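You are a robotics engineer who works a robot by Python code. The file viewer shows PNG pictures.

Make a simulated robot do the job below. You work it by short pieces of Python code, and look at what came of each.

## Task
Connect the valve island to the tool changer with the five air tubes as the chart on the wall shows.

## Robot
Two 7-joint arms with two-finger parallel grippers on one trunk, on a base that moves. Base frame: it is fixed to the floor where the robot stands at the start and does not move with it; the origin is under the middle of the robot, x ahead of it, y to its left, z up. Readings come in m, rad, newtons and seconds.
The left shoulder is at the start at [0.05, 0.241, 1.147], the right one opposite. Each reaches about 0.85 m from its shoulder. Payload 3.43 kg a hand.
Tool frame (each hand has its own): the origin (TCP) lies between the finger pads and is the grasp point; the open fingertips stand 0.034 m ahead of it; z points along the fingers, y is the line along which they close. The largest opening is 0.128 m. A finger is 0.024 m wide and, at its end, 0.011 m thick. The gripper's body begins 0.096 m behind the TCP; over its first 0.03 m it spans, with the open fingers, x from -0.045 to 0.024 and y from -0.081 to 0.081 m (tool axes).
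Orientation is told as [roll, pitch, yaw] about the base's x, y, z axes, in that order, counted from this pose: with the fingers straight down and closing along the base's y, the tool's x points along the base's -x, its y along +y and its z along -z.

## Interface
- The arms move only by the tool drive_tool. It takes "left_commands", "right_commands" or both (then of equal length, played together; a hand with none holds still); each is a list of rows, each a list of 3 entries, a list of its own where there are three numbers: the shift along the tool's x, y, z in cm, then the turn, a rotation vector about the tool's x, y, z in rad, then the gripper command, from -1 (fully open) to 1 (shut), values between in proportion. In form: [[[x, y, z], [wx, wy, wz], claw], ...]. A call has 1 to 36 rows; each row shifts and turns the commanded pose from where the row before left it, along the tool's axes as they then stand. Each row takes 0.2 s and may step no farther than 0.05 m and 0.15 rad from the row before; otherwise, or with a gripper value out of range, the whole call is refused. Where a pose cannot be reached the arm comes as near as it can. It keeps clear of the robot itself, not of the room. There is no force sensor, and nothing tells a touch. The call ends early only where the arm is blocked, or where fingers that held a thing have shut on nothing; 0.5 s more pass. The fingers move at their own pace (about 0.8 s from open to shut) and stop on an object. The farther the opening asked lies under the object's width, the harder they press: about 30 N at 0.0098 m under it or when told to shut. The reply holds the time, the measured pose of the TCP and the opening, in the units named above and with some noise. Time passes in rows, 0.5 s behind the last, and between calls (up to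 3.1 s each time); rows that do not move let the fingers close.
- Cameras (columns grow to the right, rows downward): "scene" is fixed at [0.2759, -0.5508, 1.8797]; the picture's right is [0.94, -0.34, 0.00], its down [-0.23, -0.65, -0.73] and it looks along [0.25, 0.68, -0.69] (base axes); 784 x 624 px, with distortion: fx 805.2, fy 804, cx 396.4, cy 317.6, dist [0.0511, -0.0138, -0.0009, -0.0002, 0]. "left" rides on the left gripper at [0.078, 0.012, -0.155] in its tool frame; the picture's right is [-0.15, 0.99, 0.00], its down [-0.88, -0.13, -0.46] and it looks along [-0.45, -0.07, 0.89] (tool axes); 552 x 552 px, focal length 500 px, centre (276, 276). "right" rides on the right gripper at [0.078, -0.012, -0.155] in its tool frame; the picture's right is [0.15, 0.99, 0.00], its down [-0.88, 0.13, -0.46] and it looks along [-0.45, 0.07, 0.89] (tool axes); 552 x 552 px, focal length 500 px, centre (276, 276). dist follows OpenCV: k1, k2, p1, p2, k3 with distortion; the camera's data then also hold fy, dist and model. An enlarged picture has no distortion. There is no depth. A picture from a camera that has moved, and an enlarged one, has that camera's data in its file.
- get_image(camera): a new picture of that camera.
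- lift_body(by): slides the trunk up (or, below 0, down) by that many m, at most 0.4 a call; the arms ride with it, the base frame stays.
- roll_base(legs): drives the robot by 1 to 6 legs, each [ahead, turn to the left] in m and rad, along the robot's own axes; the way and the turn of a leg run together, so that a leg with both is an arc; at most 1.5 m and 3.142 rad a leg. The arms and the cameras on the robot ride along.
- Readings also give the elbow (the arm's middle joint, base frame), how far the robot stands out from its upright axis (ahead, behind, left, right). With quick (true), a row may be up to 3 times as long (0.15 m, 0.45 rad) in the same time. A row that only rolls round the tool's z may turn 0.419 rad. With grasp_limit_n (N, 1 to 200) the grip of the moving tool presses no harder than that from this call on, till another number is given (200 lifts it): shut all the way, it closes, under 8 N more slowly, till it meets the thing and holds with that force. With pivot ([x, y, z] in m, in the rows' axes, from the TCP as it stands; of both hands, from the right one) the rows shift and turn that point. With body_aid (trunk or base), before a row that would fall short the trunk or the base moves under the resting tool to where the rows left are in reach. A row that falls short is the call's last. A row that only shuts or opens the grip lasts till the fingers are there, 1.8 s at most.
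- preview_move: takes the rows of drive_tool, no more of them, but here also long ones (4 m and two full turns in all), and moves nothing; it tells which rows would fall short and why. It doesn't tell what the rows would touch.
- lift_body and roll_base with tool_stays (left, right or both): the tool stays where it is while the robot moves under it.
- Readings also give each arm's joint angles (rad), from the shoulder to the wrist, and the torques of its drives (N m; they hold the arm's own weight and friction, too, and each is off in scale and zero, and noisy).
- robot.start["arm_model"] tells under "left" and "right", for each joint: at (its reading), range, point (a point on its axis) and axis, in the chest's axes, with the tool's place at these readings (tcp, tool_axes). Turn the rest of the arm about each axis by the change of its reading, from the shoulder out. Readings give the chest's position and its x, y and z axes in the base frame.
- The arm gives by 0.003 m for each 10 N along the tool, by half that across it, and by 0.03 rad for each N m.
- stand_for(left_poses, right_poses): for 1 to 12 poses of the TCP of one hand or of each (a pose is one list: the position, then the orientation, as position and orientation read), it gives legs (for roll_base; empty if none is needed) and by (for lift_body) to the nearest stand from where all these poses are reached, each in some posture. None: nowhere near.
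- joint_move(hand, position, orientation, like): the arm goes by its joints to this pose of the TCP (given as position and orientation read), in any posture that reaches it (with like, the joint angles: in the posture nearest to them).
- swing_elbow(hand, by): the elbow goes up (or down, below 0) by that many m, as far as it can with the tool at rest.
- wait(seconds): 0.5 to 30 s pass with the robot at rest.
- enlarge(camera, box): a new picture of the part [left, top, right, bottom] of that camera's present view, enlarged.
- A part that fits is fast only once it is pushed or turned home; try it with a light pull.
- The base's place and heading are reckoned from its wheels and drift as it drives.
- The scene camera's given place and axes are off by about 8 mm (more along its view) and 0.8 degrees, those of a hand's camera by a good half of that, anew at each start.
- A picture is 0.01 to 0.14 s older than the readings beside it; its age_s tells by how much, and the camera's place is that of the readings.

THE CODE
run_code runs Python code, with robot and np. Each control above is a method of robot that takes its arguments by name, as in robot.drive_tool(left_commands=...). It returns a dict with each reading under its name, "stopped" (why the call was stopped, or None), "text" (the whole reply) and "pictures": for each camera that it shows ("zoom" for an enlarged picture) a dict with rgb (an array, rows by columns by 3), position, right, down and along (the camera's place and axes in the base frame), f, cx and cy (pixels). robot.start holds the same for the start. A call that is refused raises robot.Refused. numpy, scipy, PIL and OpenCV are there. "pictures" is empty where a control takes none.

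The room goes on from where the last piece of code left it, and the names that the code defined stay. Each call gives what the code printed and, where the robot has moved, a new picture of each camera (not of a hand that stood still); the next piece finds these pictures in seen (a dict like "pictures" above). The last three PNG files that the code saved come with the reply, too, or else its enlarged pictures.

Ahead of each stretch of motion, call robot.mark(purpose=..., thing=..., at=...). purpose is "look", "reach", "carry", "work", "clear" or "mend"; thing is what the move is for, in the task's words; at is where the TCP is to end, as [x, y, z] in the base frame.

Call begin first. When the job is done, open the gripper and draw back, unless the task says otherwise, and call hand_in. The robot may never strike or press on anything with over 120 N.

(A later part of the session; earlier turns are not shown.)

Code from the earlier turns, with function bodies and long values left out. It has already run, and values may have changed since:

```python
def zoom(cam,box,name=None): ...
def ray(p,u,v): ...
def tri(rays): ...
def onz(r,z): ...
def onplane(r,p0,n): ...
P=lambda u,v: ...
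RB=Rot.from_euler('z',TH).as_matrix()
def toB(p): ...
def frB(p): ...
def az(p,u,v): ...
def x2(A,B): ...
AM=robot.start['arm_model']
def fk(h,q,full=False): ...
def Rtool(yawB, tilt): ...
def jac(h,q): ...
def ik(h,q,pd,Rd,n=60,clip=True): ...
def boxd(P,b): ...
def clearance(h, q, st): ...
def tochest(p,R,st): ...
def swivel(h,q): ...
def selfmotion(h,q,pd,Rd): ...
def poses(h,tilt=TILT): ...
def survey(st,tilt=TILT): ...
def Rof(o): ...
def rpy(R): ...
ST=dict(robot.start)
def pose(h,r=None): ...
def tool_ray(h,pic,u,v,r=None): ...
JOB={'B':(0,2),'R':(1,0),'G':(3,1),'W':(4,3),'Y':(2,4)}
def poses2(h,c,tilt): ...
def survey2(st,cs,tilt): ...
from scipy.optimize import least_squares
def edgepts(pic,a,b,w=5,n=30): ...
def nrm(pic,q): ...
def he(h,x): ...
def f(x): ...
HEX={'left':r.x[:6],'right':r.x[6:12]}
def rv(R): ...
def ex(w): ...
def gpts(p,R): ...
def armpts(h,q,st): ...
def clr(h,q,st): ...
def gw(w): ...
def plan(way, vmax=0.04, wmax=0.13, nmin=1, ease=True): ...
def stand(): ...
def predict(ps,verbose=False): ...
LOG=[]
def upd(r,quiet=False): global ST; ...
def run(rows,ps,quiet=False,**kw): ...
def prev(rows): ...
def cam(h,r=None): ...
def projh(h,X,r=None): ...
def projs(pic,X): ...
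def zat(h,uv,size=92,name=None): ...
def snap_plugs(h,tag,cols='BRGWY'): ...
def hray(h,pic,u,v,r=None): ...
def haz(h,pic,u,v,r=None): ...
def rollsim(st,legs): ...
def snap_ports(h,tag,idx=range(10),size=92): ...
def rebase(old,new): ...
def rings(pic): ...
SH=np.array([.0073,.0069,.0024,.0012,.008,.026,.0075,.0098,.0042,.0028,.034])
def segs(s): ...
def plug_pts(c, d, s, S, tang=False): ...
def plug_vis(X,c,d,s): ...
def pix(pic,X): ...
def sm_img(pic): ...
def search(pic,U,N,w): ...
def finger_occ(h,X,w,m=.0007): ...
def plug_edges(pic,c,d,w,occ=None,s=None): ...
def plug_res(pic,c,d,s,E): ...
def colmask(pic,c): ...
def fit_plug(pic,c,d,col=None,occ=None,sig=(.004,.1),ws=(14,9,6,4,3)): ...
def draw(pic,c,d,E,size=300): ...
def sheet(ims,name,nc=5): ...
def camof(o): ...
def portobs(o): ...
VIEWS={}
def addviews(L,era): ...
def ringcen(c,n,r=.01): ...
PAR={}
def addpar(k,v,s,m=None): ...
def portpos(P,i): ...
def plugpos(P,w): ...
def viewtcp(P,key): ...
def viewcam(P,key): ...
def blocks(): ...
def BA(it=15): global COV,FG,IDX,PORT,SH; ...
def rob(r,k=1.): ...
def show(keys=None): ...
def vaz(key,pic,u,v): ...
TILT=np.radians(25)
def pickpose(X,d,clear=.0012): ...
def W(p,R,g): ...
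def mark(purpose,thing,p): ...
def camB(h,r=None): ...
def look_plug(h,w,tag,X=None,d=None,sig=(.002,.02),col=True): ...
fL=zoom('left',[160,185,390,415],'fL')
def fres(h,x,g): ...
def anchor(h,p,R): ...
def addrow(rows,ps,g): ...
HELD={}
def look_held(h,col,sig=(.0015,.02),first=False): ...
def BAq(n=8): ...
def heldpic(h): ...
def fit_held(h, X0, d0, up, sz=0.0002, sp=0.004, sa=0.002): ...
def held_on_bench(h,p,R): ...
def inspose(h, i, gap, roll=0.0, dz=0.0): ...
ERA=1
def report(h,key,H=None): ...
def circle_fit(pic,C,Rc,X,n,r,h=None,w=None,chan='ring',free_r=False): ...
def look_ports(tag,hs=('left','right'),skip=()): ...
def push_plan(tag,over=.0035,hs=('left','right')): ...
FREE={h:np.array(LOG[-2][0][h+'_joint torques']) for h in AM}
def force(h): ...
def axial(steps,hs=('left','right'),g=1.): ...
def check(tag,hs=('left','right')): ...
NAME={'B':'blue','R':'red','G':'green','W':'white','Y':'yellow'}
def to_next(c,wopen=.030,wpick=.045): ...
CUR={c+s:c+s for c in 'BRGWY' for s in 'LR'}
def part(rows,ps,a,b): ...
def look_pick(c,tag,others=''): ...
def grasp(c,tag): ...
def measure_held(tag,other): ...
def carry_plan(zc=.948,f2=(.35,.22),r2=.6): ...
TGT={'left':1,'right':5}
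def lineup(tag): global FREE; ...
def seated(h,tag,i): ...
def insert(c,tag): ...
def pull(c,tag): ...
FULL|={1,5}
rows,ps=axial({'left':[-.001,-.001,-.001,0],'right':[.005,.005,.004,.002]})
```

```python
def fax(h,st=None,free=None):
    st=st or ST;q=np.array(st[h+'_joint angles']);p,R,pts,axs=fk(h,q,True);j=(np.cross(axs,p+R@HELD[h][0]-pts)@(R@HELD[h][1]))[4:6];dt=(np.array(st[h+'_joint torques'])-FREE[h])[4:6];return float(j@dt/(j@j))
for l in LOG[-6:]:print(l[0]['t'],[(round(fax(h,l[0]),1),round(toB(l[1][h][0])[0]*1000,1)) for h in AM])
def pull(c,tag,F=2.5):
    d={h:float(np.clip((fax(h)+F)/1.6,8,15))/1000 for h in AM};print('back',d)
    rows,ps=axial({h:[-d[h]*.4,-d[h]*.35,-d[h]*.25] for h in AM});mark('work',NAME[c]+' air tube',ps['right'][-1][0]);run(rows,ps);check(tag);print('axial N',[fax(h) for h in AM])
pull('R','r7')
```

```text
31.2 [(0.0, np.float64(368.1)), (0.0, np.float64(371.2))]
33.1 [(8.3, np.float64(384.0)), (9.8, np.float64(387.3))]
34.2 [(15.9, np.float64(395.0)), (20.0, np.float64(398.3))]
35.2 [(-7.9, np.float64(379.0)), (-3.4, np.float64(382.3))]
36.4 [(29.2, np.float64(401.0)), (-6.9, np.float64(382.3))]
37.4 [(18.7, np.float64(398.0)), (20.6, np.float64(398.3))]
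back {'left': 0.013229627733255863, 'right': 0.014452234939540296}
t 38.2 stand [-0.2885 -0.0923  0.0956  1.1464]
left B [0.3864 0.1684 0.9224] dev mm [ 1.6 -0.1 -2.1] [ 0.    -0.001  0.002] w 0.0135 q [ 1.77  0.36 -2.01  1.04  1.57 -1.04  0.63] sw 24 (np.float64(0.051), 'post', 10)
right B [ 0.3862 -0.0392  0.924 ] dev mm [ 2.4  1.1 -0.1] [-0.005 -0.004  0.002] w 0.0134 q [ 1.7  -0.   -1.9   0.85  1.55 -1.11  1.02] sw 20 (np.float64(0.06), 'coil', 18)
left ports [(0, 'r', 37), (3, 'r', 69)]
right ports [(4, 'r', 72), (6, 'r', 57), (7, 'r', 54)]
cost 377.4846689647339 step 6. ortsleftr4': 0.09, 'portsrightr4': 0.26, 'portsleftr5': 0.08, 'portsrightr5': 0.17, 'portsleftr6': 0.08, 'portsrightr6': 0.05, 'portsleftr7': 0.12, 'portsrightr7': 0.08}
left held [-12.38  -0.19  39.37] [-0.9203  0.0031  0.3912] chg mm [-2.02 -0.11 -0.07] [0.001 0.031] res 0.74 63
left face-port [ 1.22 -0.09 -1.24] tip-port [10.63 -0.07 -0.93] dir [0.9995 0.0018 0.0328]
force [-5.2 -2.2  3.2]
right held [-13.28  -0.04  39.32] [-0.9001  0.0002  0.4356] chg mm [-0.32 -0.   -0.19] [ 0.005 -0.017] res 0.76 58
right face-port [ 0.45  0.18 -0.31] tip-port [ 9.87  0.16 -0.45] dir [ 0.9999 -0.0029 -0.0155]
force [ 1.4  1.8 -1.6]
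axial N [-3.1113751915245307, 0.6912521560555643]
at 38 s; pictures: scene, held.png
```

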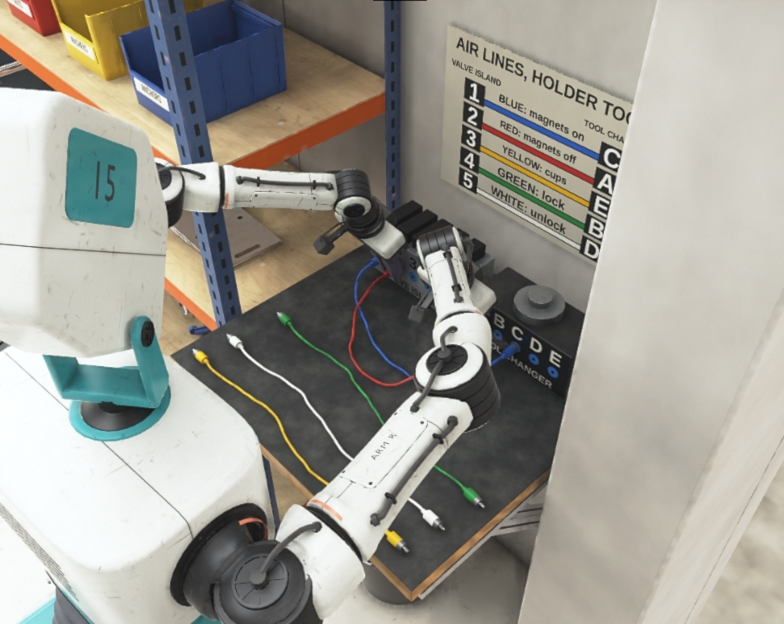

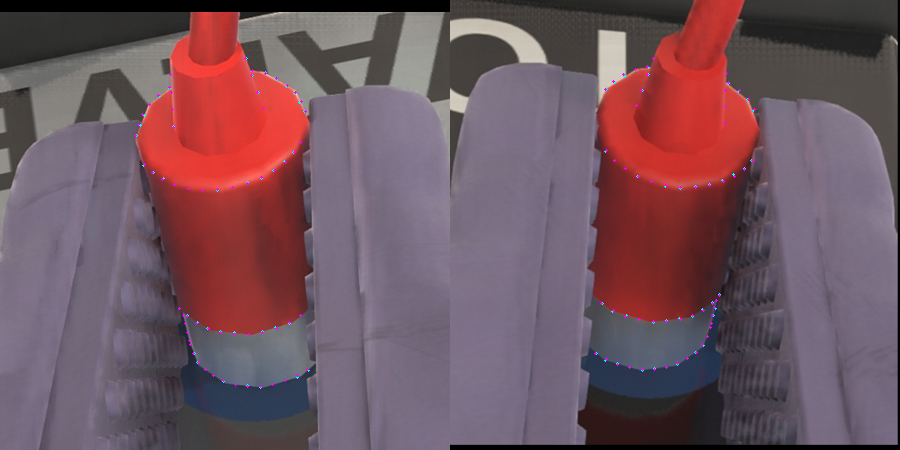

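```python
def go_next(old,c):
    rows,ps=to_next(c);predict(ps);t=robot.preview_move(**{h+'_commands':rows[h] for h in rows})['text'];print(t)
    if 'every row' not in t:return False
    mark('clear',NAME[old]+' air tube',ps['right'][2][0]);run(*part(rows,ps,0,3),quiet=True)
    try:
        look_ports(old+'x');BAq(4);sheet([seated(h,old+'x',TGT[h]) for h in AM],'seat',2)
    except Exception as e:print('seat check failed',e)
    mark('reach',NAME[c]+' air tube',ps['right'][-1][0]);run(*part(rows,ps,3,None));return True
if go_next('R','G'):look_pick('G','g1','W')
```

```text
pred left rows 19 q [ 1.96  0.53 -2.17  1.63  1.6  -1.5   2.43] err 0.0 sw 29 clr (np.float64(0.046), 'post', 11)
pred right rows 19 q [ 1.93  0.4  -2.09  1.73  1.76 -1.6   2.91] err 0.0 sw 28 clr (np.float64(0.063), 'coil', 18)
arm-arm 0.035
every row is in reach
left ports [(1, 'r', 53), (3, 'r', 72), (4, 'r', 72)]
right ports [(3, 'r', 72), (4, 'r', 72), (5, 'r', 50), (7, 'r', 54), (8, 'r', 72)]
cost 387.1850710394554 step 2. ortsleftr5': 0.08, 'portsrightr5': 0.18, 'portsleftr6': 0.08, 'portsrightr6': 0.05, 'portsleftr7': 0.12, 'portsrightr7': 0.08, 'portsleftRx': 0.71, 'portsrightRx': 0.65}
port 1 gap mm 0.58 side 0.09 lean [0.008 0.018] res 0.72 113
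port 5 gap mm -0.09 side 0.07 lean [-0.005 -0.017] res 0.73 113
t 43.3 stand [-0.2899 -0.0928  0.0956  1.1466]
left B [0.1876 0.2211 0.9148] dev mm [-1.7 -0.3 -1.5] [ 0.002 -0.003  0.004] w 0.0456 q [ 1.97  0.51 -2.2   1.63  1.62 -1.48  2.44] sw 31 (np.float64(0.066), 'post', 11)
right B [ 0.1672 -0.2457  0.9177] dev mm [ 1.8 -1.3  1.4] [-0.001  0.     0.002] w 0.0453 q [ 1.95  0.4  -2.11  1.71  1.78 -1.58  2.89] sw 29 (np.float64(0.079), 'pillar', 40)
cost 416.01332974500815 step 1 : 0.04, 'portsleftr7': 0.12, 'portsrightr7': 0.09, 'portsleftRx': 0.7, 'portsrightRx': 0.66, 'GLg1leftg1': 0.2, 'WLleftg1': 0.43, 'GRg1rightg1': 0.23, 'WRrightg1': 0.24}
GLg1 moved [ 0.5 -0.4  3.8  0.5]
GRg1 moved [ 0.2 -0.1 -5.4  1.3]
vleftg1 [-0.25 -0.79  1.21 -0.07 -0.02  0.12] +- [0.36 0.56 0.43 1.91 1.91 1.89]
vrightg1 [ 0.64  0.55  0.52  0.66 -0.26  0.11] +- [0.37 0.43 0.39 1.91 1.93 1.88]
at 43 s; pictures: scene, right, left, seat.png, fits.png
```

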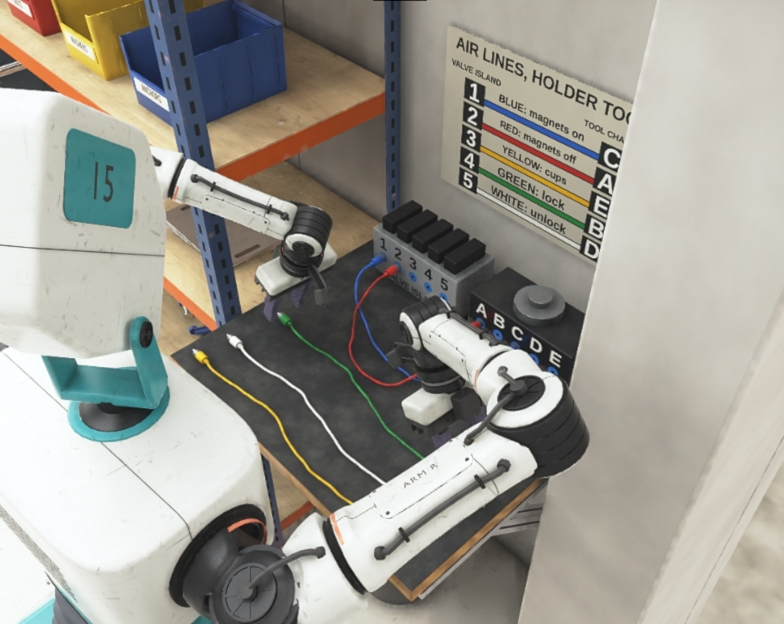

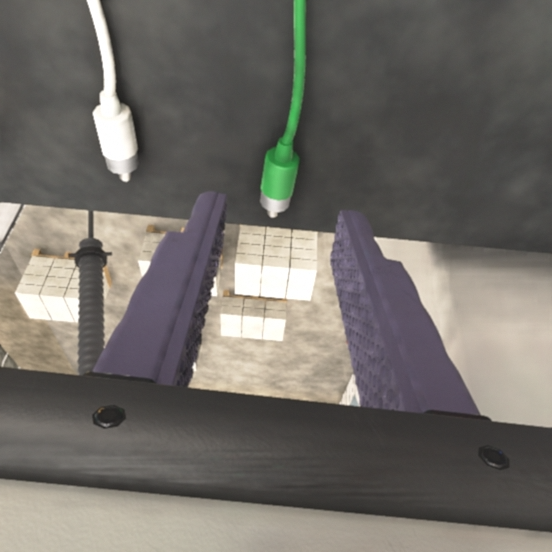

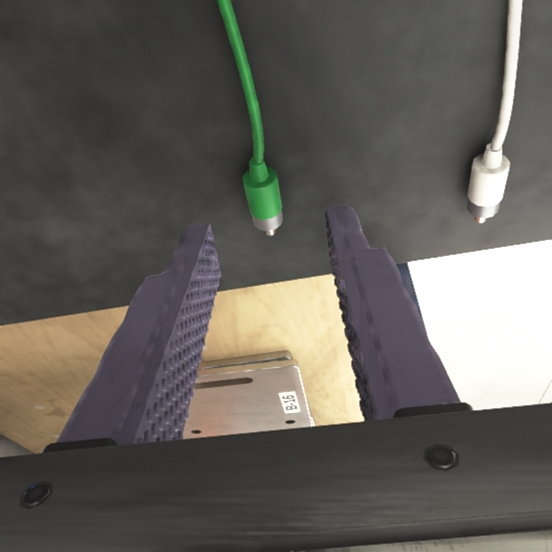

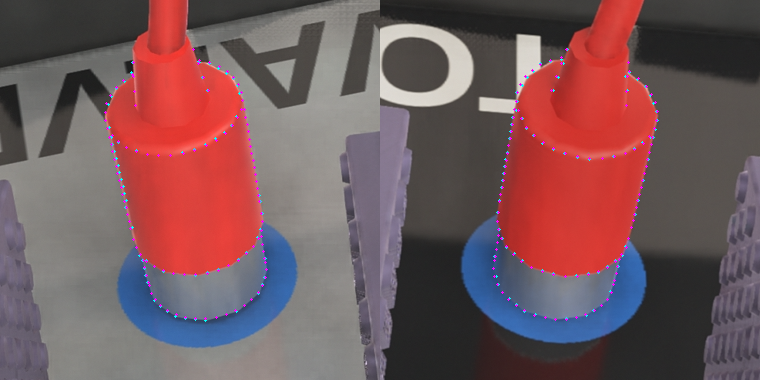

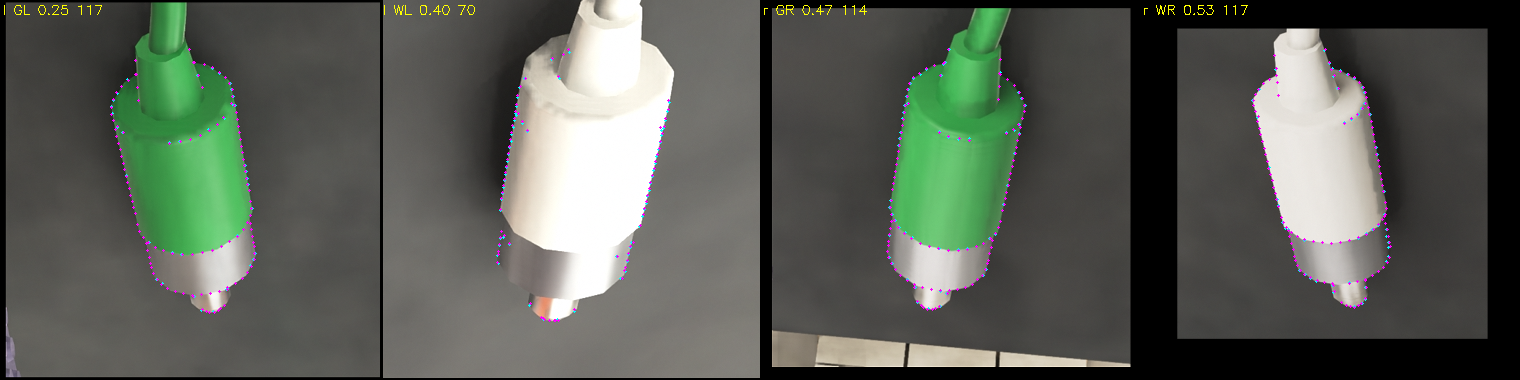

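```python
look_plug0=look_plug
def look_plug(h,w,tag,**kw):
    best=None
    for col in (False,True):
        o=look_plug0(h,w,tag,col=col,**kw)
        if o['fit']:
            o['score']=int((np.abs(plug_res(o['pic'],*o['fit'][:2],SH,o['fit'][2]))<2).sum())
            if best is None or o['score']>best['score']:best=o
    return best or o
V=VIEWS[('left','g1')];V['plugs']=[o for o in V['plugs'] if o['what']!='WL'];o=look_plug('left','WL','g1');print(o['score']);addviews([o],lambda o:ERA);BAq();show(['vleftg1','vrightg1','pz'])
def seated_scene(i):
    C,Rc=viewcam(PAR,('scene',''));X,n=portpos(PAR,i);m=(X-n*.014-C)@Rc;pic=zat('scene',m[:2]/m[2]*805+[396.4,317.6],104);x=np.zeros(4);e1=np.cross([0,0,1],n)
    o=circle_fit(pic,C,Rc,X,n,.0106);print('ring',o and o[1:])
    def uc(x):
        d=n+x[2]*e1+[0,0,x[3]];return (X+(x[0]*n+np.array([0,0,x[1]]))*.01-C)@Rc,d/np.linalg.norm(d)@Rc
    for w in (6,4,3,3):
        E=plug_edges(pic,*uc(x),w);k=np.isin(E[0][:,1],(0,1,4));E=tuple(e[k] for e in E)
        x=least_squares(lambda x:np.r_[rob(plug_res(pic,*uc(x),SH,E),1),x[0],x[1]*10,x[2]/.02,x[3]/.02],x).x
    print('scene port',i,'gap mm',round(-x[0]*10,2),'up',round(x[1]*10,2),'lean',x[2:].round(3),'res',np.median(np.abs(plug_res(pic,*uc(x),SH,E))).round(2),len(E[0]));return draw(pic,*uc(x),E,size=450)
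sheet([seated_scene(0),seated_scene(1)],'seat',2)
```

```text
104
cost 409.8827906238455 step 3. : 0.04, 'portsleftr7': 0.12, 'portsrightr7': 0.09, 'portsleftRx': 0.7, 'portsrightRx': 0.66, 'GLg1leftg1': 0.19, 'WLleftg1': 0.2, 'GRg1rightg1': 0.23, 'WRrightg1': 0.24}
vleftg1 [-0.17 -0.71  1.37 -0.19  0.17  0.18] +- [0.35 0.46 0.39 1.89 1.88 1.85]
vrightg1 [ 0.64  0.55  0.51  0.64 -0.27  0.12] +- [0.37 0.43 0.39 1.91 1.93 1.88]
pz [894.22  40.01 856.66] +- [0.32 0.02 0.34]
ring (array([-0.1565, -0.2315,  0.    ]), np.int64(55))
scene port 0 gap mm 0.23 up 0.31 lean [ 0.01  -0.001] res 0.25 115
ring (array([ 0.0131,  0.1111, -0.    ]), np.int64(56))
scene port 1 gap mm 0.31 up -0.04 lean [-0.005  0.05 ] res 0.5 115
at 43 s; pictures: seat.png
```

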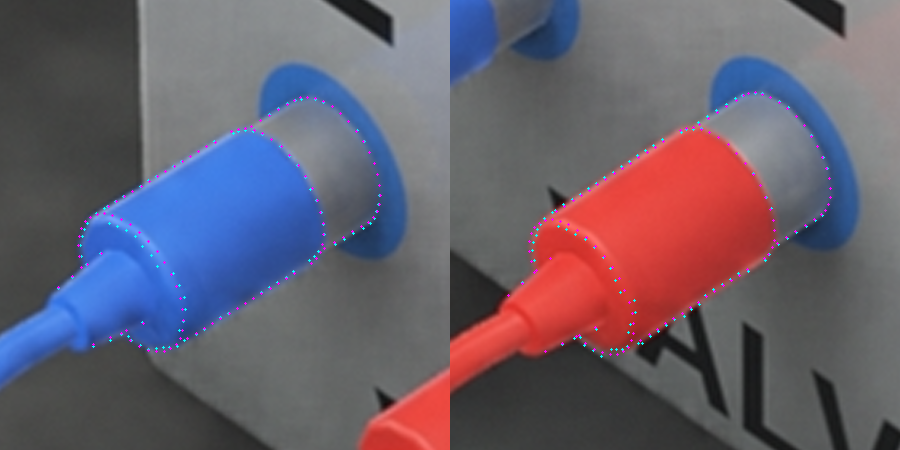

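```python
c_,Rc_=he('left',HEX['left'])
for q in [(468,75),(497,152),(541,153)]:print(onplane((c_,Rc_@np.r_[nrm(fL,q),1]),np.array([.0119,0,0]),np.array([1.,0,0])))
grasp('G','g1');measure_held('g2','W')
TGT={'left':3,'right':6};ROLL={'left':np.radians(-8),'right':np.radians(7)}
rows,ps=carry_plan();Q=predict(ps);prev(rows)
for h in AM:print(np.array([toB(p) for p,R in ps[h]]).round(3).tolist())
```

```text
[0.0119 0.0334 0.021 ]
[ 0.0119  0.0333 -0.0087]
[ 0.0119  0.0387 -0.0107]
t 45.4 stand [-0.2903 -0.0926  0.0956  1.1464]
left B [0.1889 0.2223 0.886 ] dev mm [-1.1  1.1 -0.3] [-0.004  0.002 -0.004] w 0.0135 q [ 1.88  0.52 -2.16  1.61  1.55 -1.47  2.45] sw 28 (np.float64(0.059), 'post', 11)
right B [ 0.1649 -0.2441  0.8857] dev mm [-0.7  0.5 -0.6] [-0.002  0.003  0.002] w 0.0136 q [ 1.89  0.38 -2.13  1.71  1.73 -1.54  2.93] sw 29 (np.float64(0.082), 'pillar', 40)
cost 421.17774693043555 step 1 htr7': 0.08, 'portsleftRx': 0.7, 'portsrightRx': 0.66, 'GLg1leftg1': 0.19, 'WLleftg1': 0.19, 'GRg1rightg1': 0.23, 'WRrightg1': 0.23, 'WLleftg2': 0.26, 'WRrightg2': 0.21}
act-cmd [-0.44  1.02 -0.5 ] [-0.0044  0.0019 -0.0048]
left held [-13.62  -0.02  38.62] [-0.9089  0.0055  0.4171] chg mm [-0.47  0.02 -0.06] [0.006 0.002] res 0.76 62
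act-cmd [-0.79  0.6   0.09] [-0.0014  0.0031  0.0018]
right held [-14.5    0.05  39.53] [-0.9071 -0.0007  0.4208] chg mm [ 0.89 -0.04  0.06] [-0.001  0.004] res 1.0 66
pred left rows 15 q [ 1.73  0.38 -1.91  1.14  1.66 -0.96  0.71] err 0.0 sw 18 clr (np.float64(0.048), 'post', 11)
pred right rows 15 q [ 1.75  0.2  -1.93  1.14  1.53 -1.03  1.11] err 0.0 sw 21 clr (np.float64(0.068), 'pillar', 18)
arm-arm 0.03
preview: every row is in reach
[[0.19, 0.219, 0.905], [0.192, 0.217, 0.919], [0.196, 0.215, 0.928], [0.203, 0.213, 0.935], [0.211, 0.21, 0.94], [0.221, 0.206, 0.944], [0.233, 0.202, 0.947], [0.245, 0.197, 0.948], [0.259, 0.19, 0.948], [0.28, 0.173, 0.948], [0.305, 0.148, 0.947], [0.33, 0.124, 0.946], [0.353, 0.105, 0.944], [0.365, 0.098, 0.938], [0.37, 0.096, 0.923]]
[[0.165, -0.242, 0.905], [0.167, -0.237, 0.919], [0.173, -0.233, 0.928], [0.181, -0.229, 0.935], [0.191, -0.226, 0.94], [0.202, -0.223, 0.944], [0.215, -0.219, 0.947], [0.229, -0.213, 0.948], [0.244, -0.204, 0.948], [0.268, -0.181, 0.948], [0.298, -0.15, 0.947], [0.328, -0.119, 0.946], [0.354, -0.094, 0.944], [0.366, -0.085, 0.938], [0.37, -0.082, 0.924]]
at 45 s; pictures: scene, right, left, held.png
```

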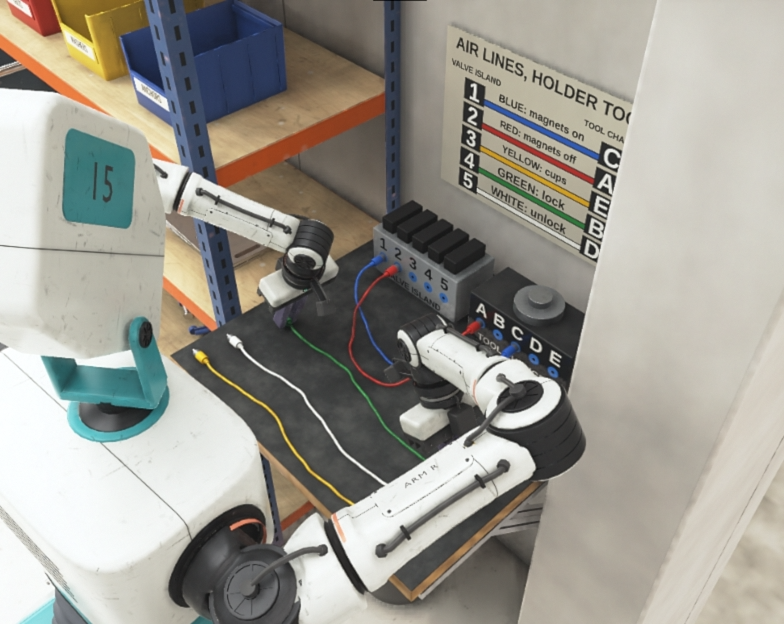

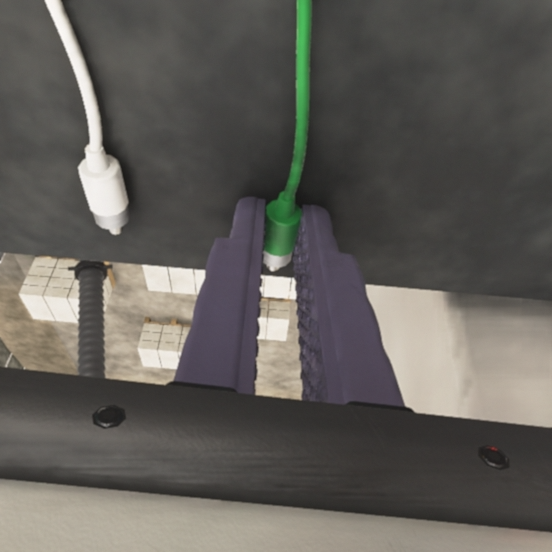

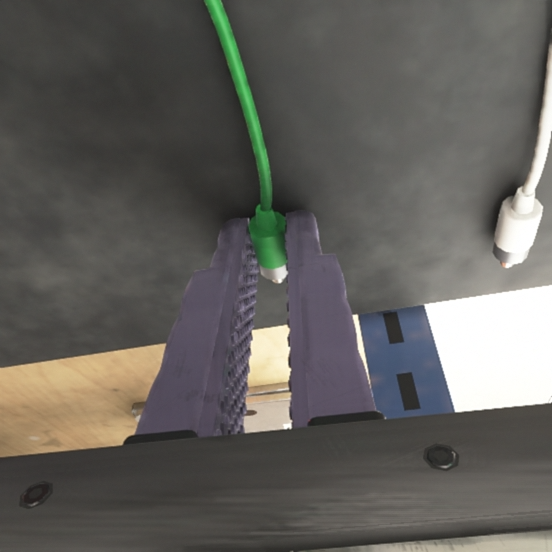

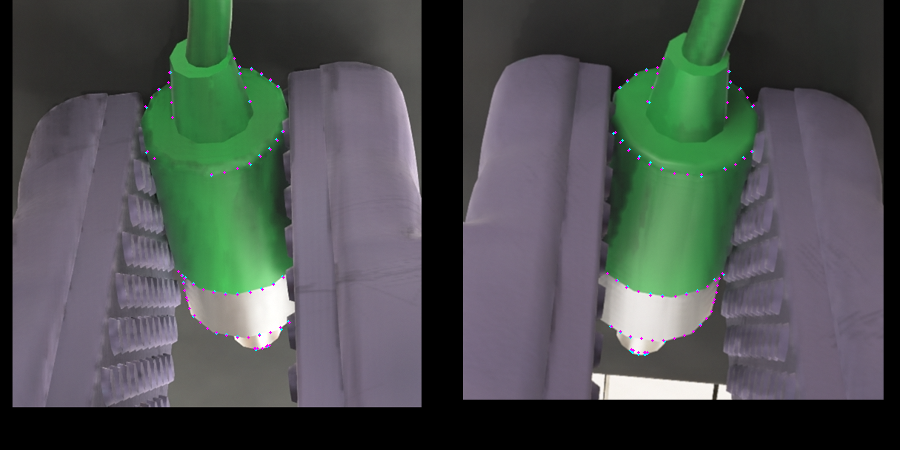

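```python
mark('carry','green air tube',ps['right'][-1][0]);r=run(rows,ps);lineup('g3')
sheet([seated('left','g3',0),seated('left','g3',1)],'seat',2)
```

```text
t 48.9 stand [-0.2905 -0.0914  0.0956  1.1453]
left B [0.3674 0.096  0.9239] dev mm [-2.3  0.1  0.6] [-0.001  0.001 -0.   ] w 0.0136 q [ 1.73  0.39 -1.91  1.15  1.66 -0.96  0.72] sw 18 (np.float64(0.051), 'post', 10)
right B [ 0.3682 -0.0826  0.9205] dev mm [-2.3 -0.4 -3.3] [-0.001 -0.002  0.002] w 0.0137 q [ 1.74  0.21 -1.92  1.15  1.51 -1.03  1.12] sw 20 (np.float64(0.069), 'pillar', 12)
left ports [(1, 'r', 51), (2, 'r', 46), (3, 'h', 42), (5, 'r', 47)]
right ports [(4, 'r', 70), (6, 'h', 56), (8, 'r', 72)]
cost 422.54767763192046 step 1 tRx': 0.65, 'GLg1leftg1': 0.19, 'WLleftg1': 0.19, 'GRg1rightg1': 0.23, 'WRrightg1': 0.23, 'WLleftg2': 0.26, 'WRrightg2': 0.21, 'portsleftg3': 0.21, 'portsrightg3': 0.18}
left held [-13.6    0.08  38.75] [-0.9114  0.0123  0.4113] chg mm [ 0.05  0.11 -0.13] [0.007 0.006] res 0.47 63
left face-port [-17.14  -0.2    0.29] tip-port [-7.73 -0.2   0.27] dir [ 1.     -0.0001 -0.0015]
left face-port [-17.09  -0.11   0.14] tip-port [-7.68 -0.04  0.18] dir [1.     0.0075 0.0038]
right held [-14.5   -0.09  39.58] [-0.9123 -0.01    0.4093] chg mm [ 0.03 -0.15 -0.04] [-0.009  0.013] res 0.77 69
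right face-port [-16.94  -0.78  -3.12] tip-port [-7.53 -0.76 -3.1 ] dir [1.     0.0019 0.002 ]
right face-port [-16.91  -0.92  -3.18] tip-port [-7.5  -1.   -3.06] dir [ 0.9999 -0.0088  0.0134]
port 0 gap mm 0.2 side 0.01 lean [-0.001  0.   ] res 0.64 16
port 1 gap mm 0.67 side -0.05 lean [0.008 0.016] res 0.85 107
at 49 s; pictures: scene, right, left, held.png, seat.png
```

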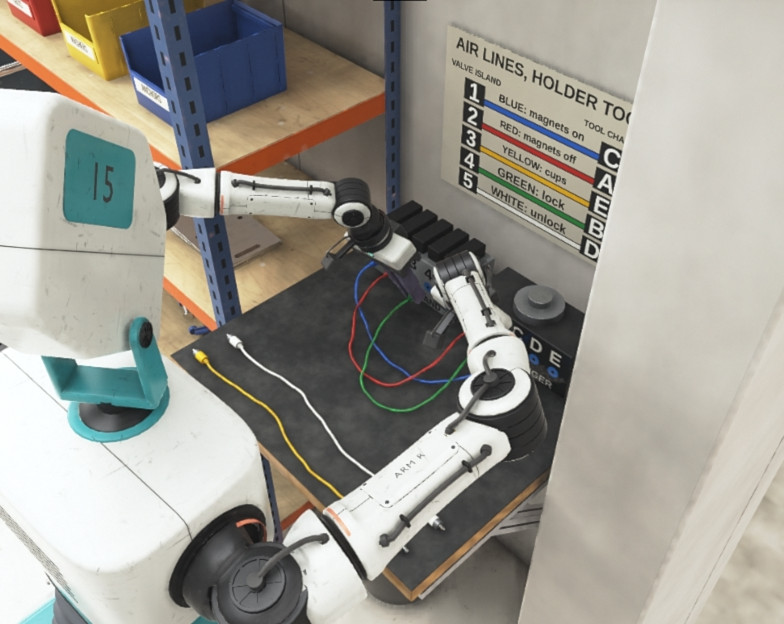

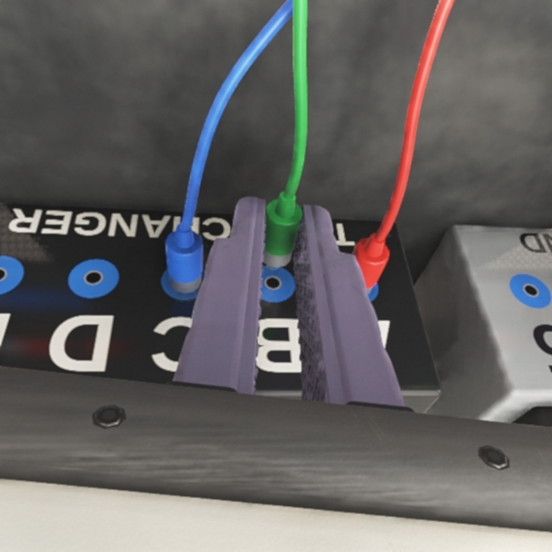

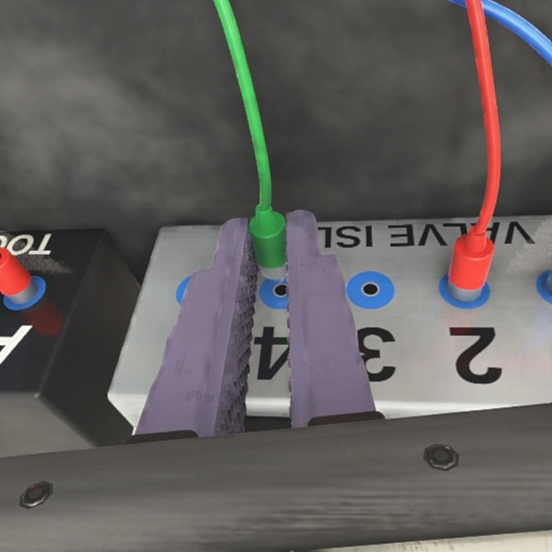

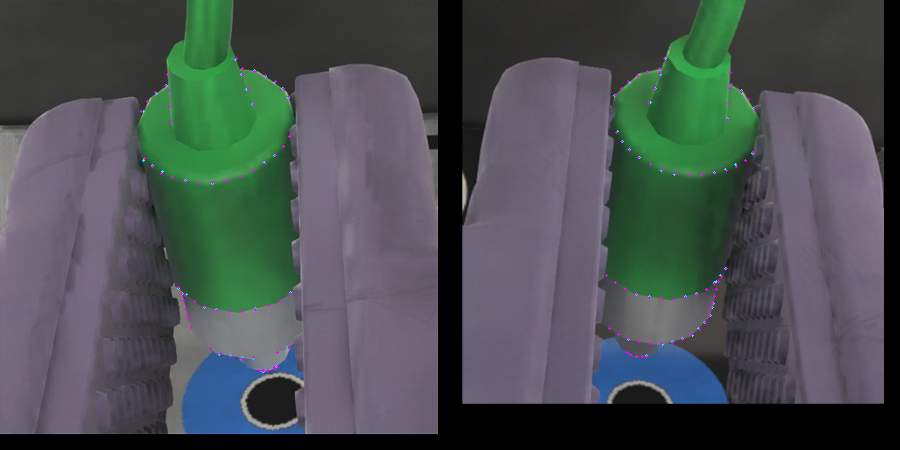

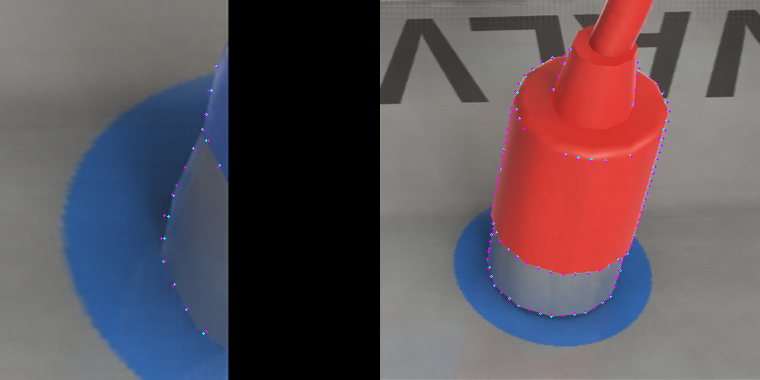

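```python
def near(c,tag,gap=.012):
    rows={};ps={}
    for h in AM:
        p,R=viewtcp(PAR,(h,tag));anchor(h,p,R);X,d=HELD[h];P_,n=portpos(PAR,TGT[h]);e=P_-n*gap-(p+R@X)
        rows[h]=[[[float(v) for v in e@R*50],[0,0,0],1.]]*2;ps[h]=[(frB(p+e*k),RB@R) for k in(.5,1)]
    mark('carry',NAME[c]+' air tube',ps['right'][-1][0]);run(rows,ps);lineup(tag+'n')
def off(tag):
    out=[]
    for h in AM:
        p,R=viewtcp(PAR,(h,tag));X,d=HELD[h];P_,n=portpos(PAR,TGT[h]);e=P_-(p+R@(X+d*.009));out.append(np.linalg.norm(e-n*(e@n)))
    return max(out)
near('G','g3')
if off('g3n')<.0018:insert('G','g3n');print([fax(h) for h in AM])
```

```text
t 49.8 stand [-0.2902 -0.0914  0.0956  1.1453]
left B [0.3741 0.0965 0.9231] dev mm [ 1.3  0.5 -0.3] [0.002 0.003 0.001] w 0.0136 q [ 1.72  0.37 -1.9   1.1   1.66 -0.97  0.69] sw 17 (np.float64(0.052), 'post', 10)
right B [ 0.3734 -0.0813  0.924 ] dev mm [0.  0.8 0.3] [-0.001  0.001 -0.002] w 0.0137 q [ 1.74  0.19 -1.91  1.12  1.52 -1.04  1.1 ] sw 20 (np.float64(0.07), 'pillar', 12)
left ports [(1, 'r', 51), (2, 'r', 48), (3, 'h', 35), (5, 'r', 41)]
right ports [(4, 'r', 68), (8, 'r', 72)]
cost 425.0921063362617 step 1. 0.19, 'GRg1rightg1': 0.23, 'WRrightg1': 0.23, 'WLleftg2': 0.26, 'WRrightg2': 0.21, 'portsleftg3': 0.18, 'portsrightg3': 0.19, 'portsleftg3n': 0.4, 'portsrightg3n': 0.04}
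left held [-13.58   0.06  38.72] [-0.9114  0.0111  0.4113] chg mm [ 0.01  0.08 -0.11] [0.006 0.006] res 0.66 64
left face-port [-10.74   0.21  -0.98] tip-port [-1.33  0.22 -1.02] dir [ 1.      0.0005 -0.0047]
left face-port [-10.73   0.28  -1.1 ] tip-port [-1.32  0.34 -1.09] dir [1.     0.0069 0.0008]
right held [-14.54  -0.08  39.56] [-0.9137 -0.009   0.4064] chg mm [ 0.06 -0.13 -0.01] [-0.008  0.016] res 0.73 68
right face-port [-11.88   1.02   0.19] tip-port [-2.47  1.02  0.2 ] dir [ 1.     -0.0003  0.0008]
right face-port [-11.82   0.89   0.17] tip-port [-2.42  0.79  0.31] dir [ 0.9998 -0.0105  0.0156]
left ports [(1, 'r', 44), (2, 'r', 46)]
right ports [(8, 'r', 72)]
cost 428.9925915876997 step 2. WLleftg2': 0.26, 'WRrightg2': 0.21, 'portsleftg3': 0.18, 'portsrightg3': 0.19, 'portsleftg3n': 0.4, 'portsrightg3n': 0.04, 'portsleftg3na': 0.22, 'portsrightg3na': 0.03}
left face-port [-3.98 -0.14 -0.  ] tip-port [ 5.43 -0.22 -0.16] dir [ 0.9998 -0.0088 -0.0165]
force [ 8.9 -1.   1.4]
right face-port [-3.58  0.32 -1.19] tip-port [ 5.83  0.36 -1.31] dir [ 0.9999  0.0035 -0.0132]
force [8.2 1.8 1.3]
t 52.5 stand [-0.294  -0.0924  0.0976  1.1448]
left B [0.3859 0.0965 0.9235] dev mm [-10.9   0.3   0. ] [-0.001  0.024 -0.01 ] w 0.0136 q [ 1.68  0.3  -1.86  0.94  1.72 -1.02  0.57] sw 16 (np.float64(0.056), 'coil', 26)
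right B [ 0.3875 -0.0814  0.9243] dev mm [-10.    0.4   0.6] [-0.006  0.026  0.002] w 0.0137 q [ 1.71  0.14 -1.9   0.96  1.6  -1.06  0.98] sw 20 (np.float64(0.055), 'coil', 18)
left ports [(1, 'r', 51), (2, 'r', 54)]
right ports [(7, 'r', 34), (8, 'r', 69)]
cost 430.9673877779356 step 1. g3': 0.19, 'portsrightg3': 0.18, 'portsleftg3n': 0.4, 'portsrightg3n': 0.04, 'portsleftg3na': 0.2, 'portsrightg3na': 0.03, 'portsleftg3nb': 0.31, 'portsrightg3nb': 0.26}
left held [-13.32   0.06  38.68] [-0.9062  0.01    0.4228] chg mm [-0.25  0.08 -0.19] [ 0.004 -0.006] res 0.71 57
left face-port [ 0.55 -0.04 -0.48] tip-port [ 9.96 -0.09 -0.81] dir [ 0.9994 -0.0053 -0.0352]
force [19.5 -2.7  0.8]
right held [-14.51   0.02  39.72] [-0.9115 -0.0048  0.4114] chg mm [ 0.1  -0.04 -0.17] [-0.004  0.01 ] res 0.77 60
right face-port [ 0.83  0.6  -0.56] tip-port [10.24  0.56 -0.71] dir [ 0.9999 -0.0034 -0.0157]
force [17.6  4.   0.5]
[20.346920569203718, 18.276137364696428]
at 52 s; pictures: scene, right, left, held.png
```

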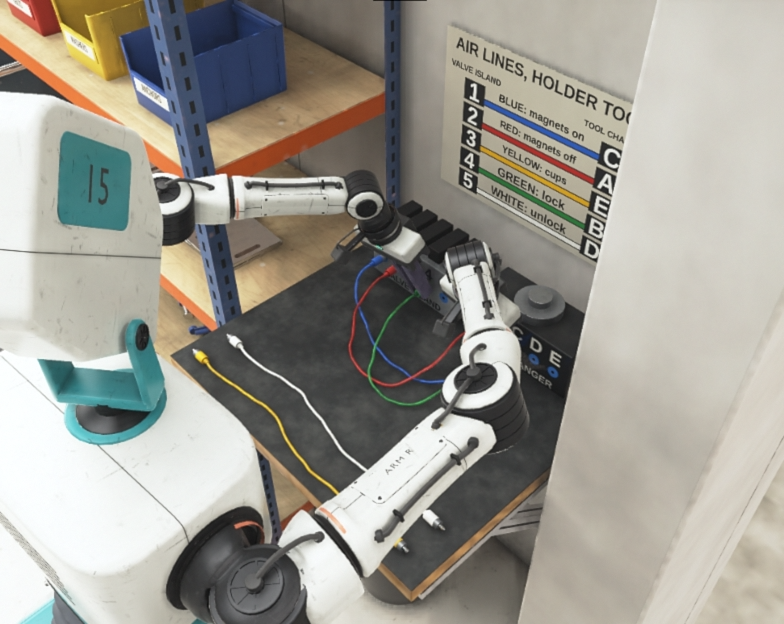

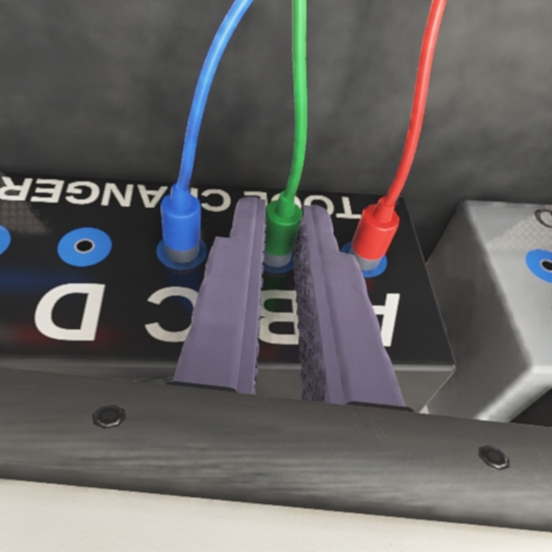

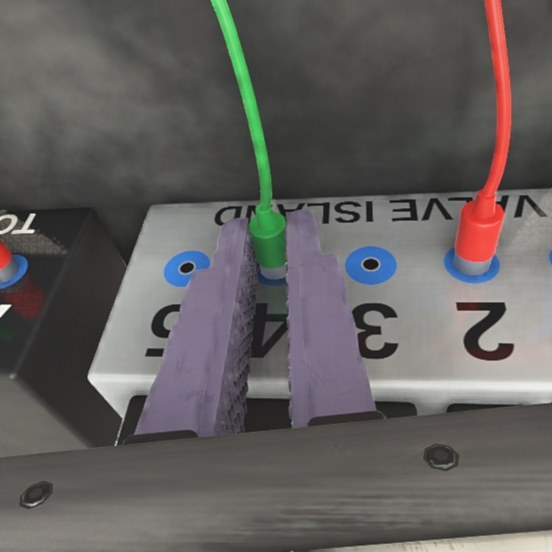

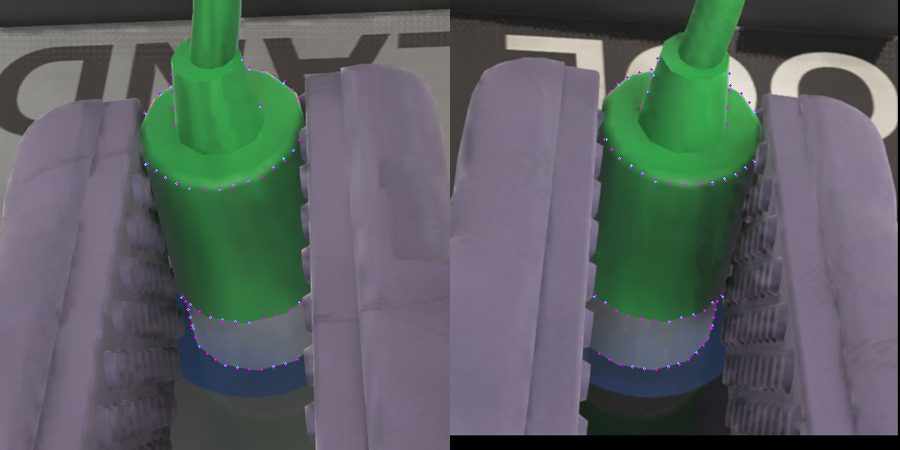

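```python
pull('G','g4',F=2.0);FULL|={3,6}
rows,ps=to_next('W',wopen=.027);Q=predict(ps);prev(rows)
def poses2(h,c,tilt):
    a=pickpose(*plugpos(PAR,CUR[c+h[0].upper()]));i=JOB[c][0] if h=='left' else 5+JOB[c][1]
    return (a[0]+[0,0,.03],a[1]),inspose(h,i,-.012)
s0=stand()
survey2(s0,'WY',TILT)
for leg in ([-.03,-.1],[-.035,-.14],[-.02,-.2],[-.05,-.05]):
    print(leg);survey2(tuple(np.round(rollsim(s0,[leg])[-1],3)),'WY',TILT)
```

```text
back {'left': 0.013966825355752324, 'right': 0.012672585852935268}
t 53.3 stand [-0.2897 -0.0926  0.0956  1.145 ]
left B [0.3858 0.0952 0.9224] dev mm [ 2.9 -0.8 -1.1] [-0.    -0.008 -0.005] w 0.0136 q [ 1.7   0.34 -1.87  1.04  1.67 -0.98  0.65] sw 16 (np.float64(0.054), 'post', 10)
right B [ 0.387  -0.0807  0.9238] dev mm [2.2 1.2 0.1] [-0.002  0.003  0.001] w 0.0137 q [ 1.73  0.16 -1.91  1.03  1.56 -1.04  1.03] sw 20 (np.float64(0.058), 'coil', 18)
left ports [(1, 'r', 44), (2, 'r', 55)]
right ports [(7, 'r', 36), (8, 'r', 72)]
cost 433.524063842498 step 1.5 3n': 0.4, 'portsrightg3n': 0.04, 'portsleftg3na': 0.21, 'portsrightg3na': 0.03, 'portsleftg3nb': 0.31, 'portsrightg3nb': 0.26, 'portsleftg4': 0.05, 'portsrightg4': 0.11}
left held [-13.49   0.05  38.78] [-0.9085  0.01    0.4177] chg mm [-0.05  0.08 -0.2 ] [ 0.004 -0.001] res 0.75 57
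left face-port [ 1.09 -0.02 -0.81] tip-port [10.5  -0.02 -0.79] dir [ 1.     -0.0006  0.0023]
force [-6.8  0.6  3.8]
right held [-14.59   0.03  39.75] [-0.912  -0.0046  0.4102] chg mm [ 0.17 -0.02 -0.16] [-0.004  0.012] res 0.92 61
right face-port [ 1.01  0.59 -0.76] tip-port [10.42  0.54 -0.68] dir [ 0.9999 -0.0055  0.0087]
force [1.8 0.3 0.8]
axial N [-4.781641957794976, 2.1590938438608753]
pred left rows 18 q [ 2.02  0.74 -2.17  2.03  1.55 -1.57  2.67] err 0.0 sw 24 clr (np.float64(0.045), 'post', 11)
pred right rows 18 q [ 2.23  0.21 -2.35  1.98  2.   -1.28  3.  ] err 0.0023 sw 49 clr (np.float64(0.06), 'coil', 18)
arm-arm 0.03
preview: every row is in reach
(np.float64(-0.2896871628711562), np.float64(-0.09256434339236798), np.float64(0.09559295503332693), np.float64(1.1449999999999998)) 25.0
  W l  | pick q4 2.03 sw[-1,43] clr min 9.3 top 11.1 | ins q4 0.86 sw[-107,59] clr min 8.5 top 11.0
  W r  | pick q4 1.98 sw[50,66] clr min 15.0 top 18.2 | ins q4 1.09 sw[-113,54] clr min 3.8 top 6.5
  Y l  | pick q4 2.26 sw[-1,39] clr min 12.6 top 13.7 | ins q4 0.95 sw[-122,51] clr min 5.7 top 8.8
  Y r  | pick q4 2.16 sw[69,79] clr min 19.7 top 19.7 | ins q4 1.16 sw[-117,53] clr min 1.5 top 3.6
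[-0.03, -0.1]
(np.float64(-0.32), np.float64(-0.094), np.float64(-0.004), np.float64(1.145)) 25.0
  W l  | pick q4 2.01 sw[-4,40] clr min 9.7 top 11.3 | ins q4 0.82 sw[-124,53] clr min 9.5 top 11.0
  W r  | pick q4 1.77 sw[-1,71] clr min 15.5 top 19.0 | ins q4 0.57 sw[-110,55] clr min 7.8 top 8.9
  Y l  | pick q4 2.23 sw[-3,36] clr min 13.1 top 13.9 | ins q4 0.90 sw[-145,51] clr min 6.6 top 9.5
  Y r  | pick q4 1.97 sw[56,77] clr min 19.7 top 19.7 | ins q4 0.70 sw[-120,54] clr min 4.2 top 5.5
[-0.035, -0.14]
(np.float64(-0.325), np.float64(-0.093), np.float64(-0.044), np.float64(1.145)) 25.0
  W l  | pick q4 2.03 sw[-3,38] clr min 9.6 top 11.0 | ins q4 0.86 sw[-129,53] clr min 8.9 top 11.0
  W r  | pick q4 1.71 sw[-1,72] clr min 16.2 top 19.0 | ins q4 0.21 sw[-124,54] clr min 9.9 top 10.1
  Y l  | pick q4 2.25 sw[-2,34] clr min 13.0 top 13.7 | ins q4 0.93 sw[-155,50] clr min 6.1 top 9.1
  Y r  | pick q4 1.92 sw[49,82] clr min 19.7 top 19.7 | ins q4 0.50 sw[-117,54] clr min 5.4 top 6.2
[-0.02, -0.2]
(np.float64(-0.31), np.float64(-0.092), np.float64(-0.104), np.float64(1.145)) 25.0
  W l  | pick q4 2.14 sw[-2,29] clr min 8.8 top 9.5 | ins q4 1.09 sw[-129,51] clr min 5.2 top 10.2
  W r  | pick q4 1.71 sw[-1,73] clr min 16.2 top 19.0 | ins q4 0.22 sw[-87,54] clr min 9.9 top 10.1
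  Y l  | pick q4 2.36 sw[-1,24] clr min 12.3 top 12.5 | ins q4 1.15 sw[-148,48] clr min 3.4 top 6.5
  Y r  | pick q4 1.92 sw[49,87] clr min 19.7 top 19.7 | ins q4 0.50 sw[-105,54] clr min 5.4 top 6.2
[-0.05, -0.05]
(np.float64(-0.34), np.float64(-0.096), np.float64(0.046), np.float64(1.145)) 25.0
  W l  | pick q4 1.88 sw[-4,44] clr min 10.8 top 12.6 | ins q4 0.35 sw[-178,175] clr min 11.0 top 11.0
  W r  | pick q4 1.74 sw[0,65] clr min 15.9 top 19.0 | ins q4 0.44 sw[-135,55] clr min 8.6 top 9.3
  Y l  | pick q4 2.11 sw[-4,40] clr min 13.8 top 15.0 | ins q4 0.53 sw[-176,177] clr min 11.0 top 11.0
  Y r  | pick q4 1.95 sw[55,72] clr min 19.7 top 19.7 | ins q4 0.61 sw[-133,54] clr min 4.8 top 5.9
at 53 s; pictures: scene, held.png
```

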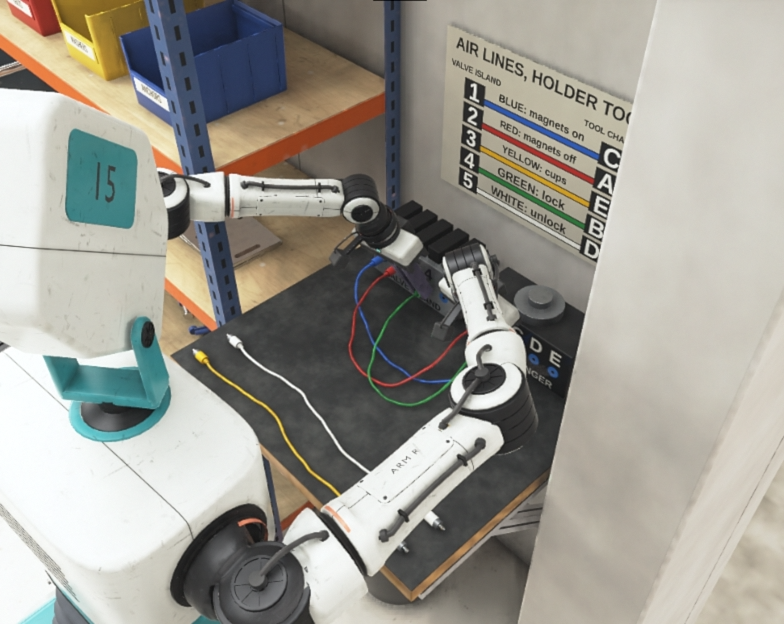

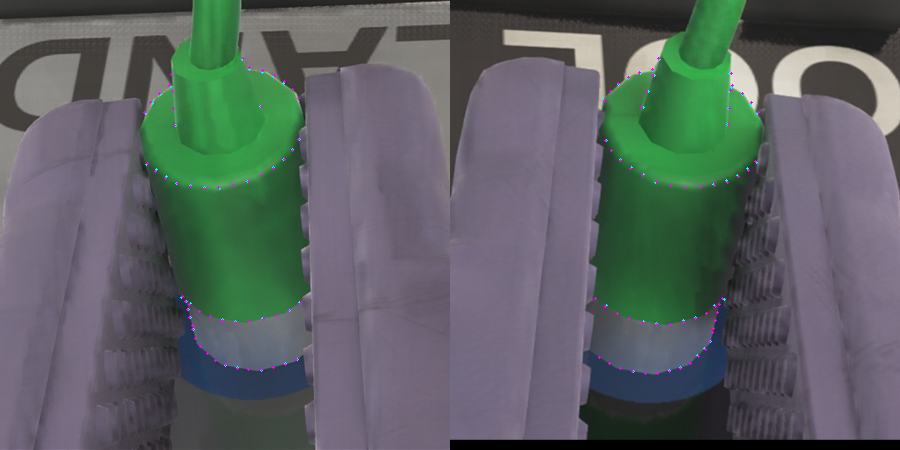

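```python
_tn=to_next
def to_next(c,wopen=.027,wpick=.045):return _tn(c,wopen,wpick)
if go_next('G','W'):look_pick('W','w1','Y')
```

```text
pred left rows 18 q [ 2.02  0.74 -2.17  2.03  1.55 -1.57  2.67] err 0.0 sw 24 clr (np.float64(0.045), 'post', 11)
pred right rows 18 q [ 2.23  0.21 -2.35  1.98  2.   -1.28  3.  ] err 0.0023 sw 49 clr (np.float64(0.06), 'coil', 18)
arm-arm 0.03
every row is in reach
left ports [(0, 'r', 37), (1, 'r', 51), (3, 'r', 53), (5, 'r', 56)]
right ports [(4, 'r', 72), (6, 'r', 54), (8, 'r', 72), (9, 'r', 65)]
cost 440.954270488507 step 3.6 eftg3na': 0.2, 'portsrightg3na': 0.03, 'portsleftg3nb': 0.3, 'portsrightg3nb': 0.27, 'portsleftg4': 0.07, 'portsrightg4': 0.1, 'portsleftGx': 0.44, 'portsrightGx': 0.69}
port 3 gap mm 0.01 side -0.01 lean [-0.001 -0.005] res 0.79 112
port 6 gap mm -0.05 side 0.12 lean [-0.004 -0.004] res 0.82 113
t 58.3 stand [-0.2896 -0.0927  0.0956  1.1446]
left B [0.0931 0.2348 0.9164] dev mm [ 2.1 -1.   0.1] [ 0.002  0.002 -0.005] w 0.0455 q [ 2.04  0.73 -2.19  2.03  1.56 -1.55  2.67] sw 25 (np.float64(0.086), 'post', 38)
right B [ 0.0939 -0.2312  0.9189] dev mm [ 0.1 -0.7  2.6] [-0.004 -0.    -0.001] w 0.0438 q [ 2.22  0.23 -2.33  1.98  1.99 -1.3   3.01] sw 48 (np.float64(0.124), 'pillar', 26)
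cost 471.6397459546102 step 0. : 0.27, 'portsleftg4': 0.07, 'portsrightg4': 0.09, 'portsleftGx': 0.44, 'portsrightGx': 0.68, 'WLw1leftw1': 0.21, 'YLleftw1': 0.49, 'WRw1rightw1': 0.2, 'YRrightw1': 0.3}
WLw1 moved [ 1.6 -0.   3.8  0.9]
WRw1 moved [ 0.2 -0.  -1.6 -0.6]
vleftw1 [ 0.01 -0.    0.08  0.04 -0.24 -0.01] +- [0.9  0.9  0.46 1.94 1.99 2.  ]
vrightw1 [ 0.9   0.58 -0.35  0.11 -0.64 -0.05] +- [0.35 0.45 0.4  1.93 1.95 1.92]
at 58 s; pictures: scene, right, left, seat.png, fits.png
```

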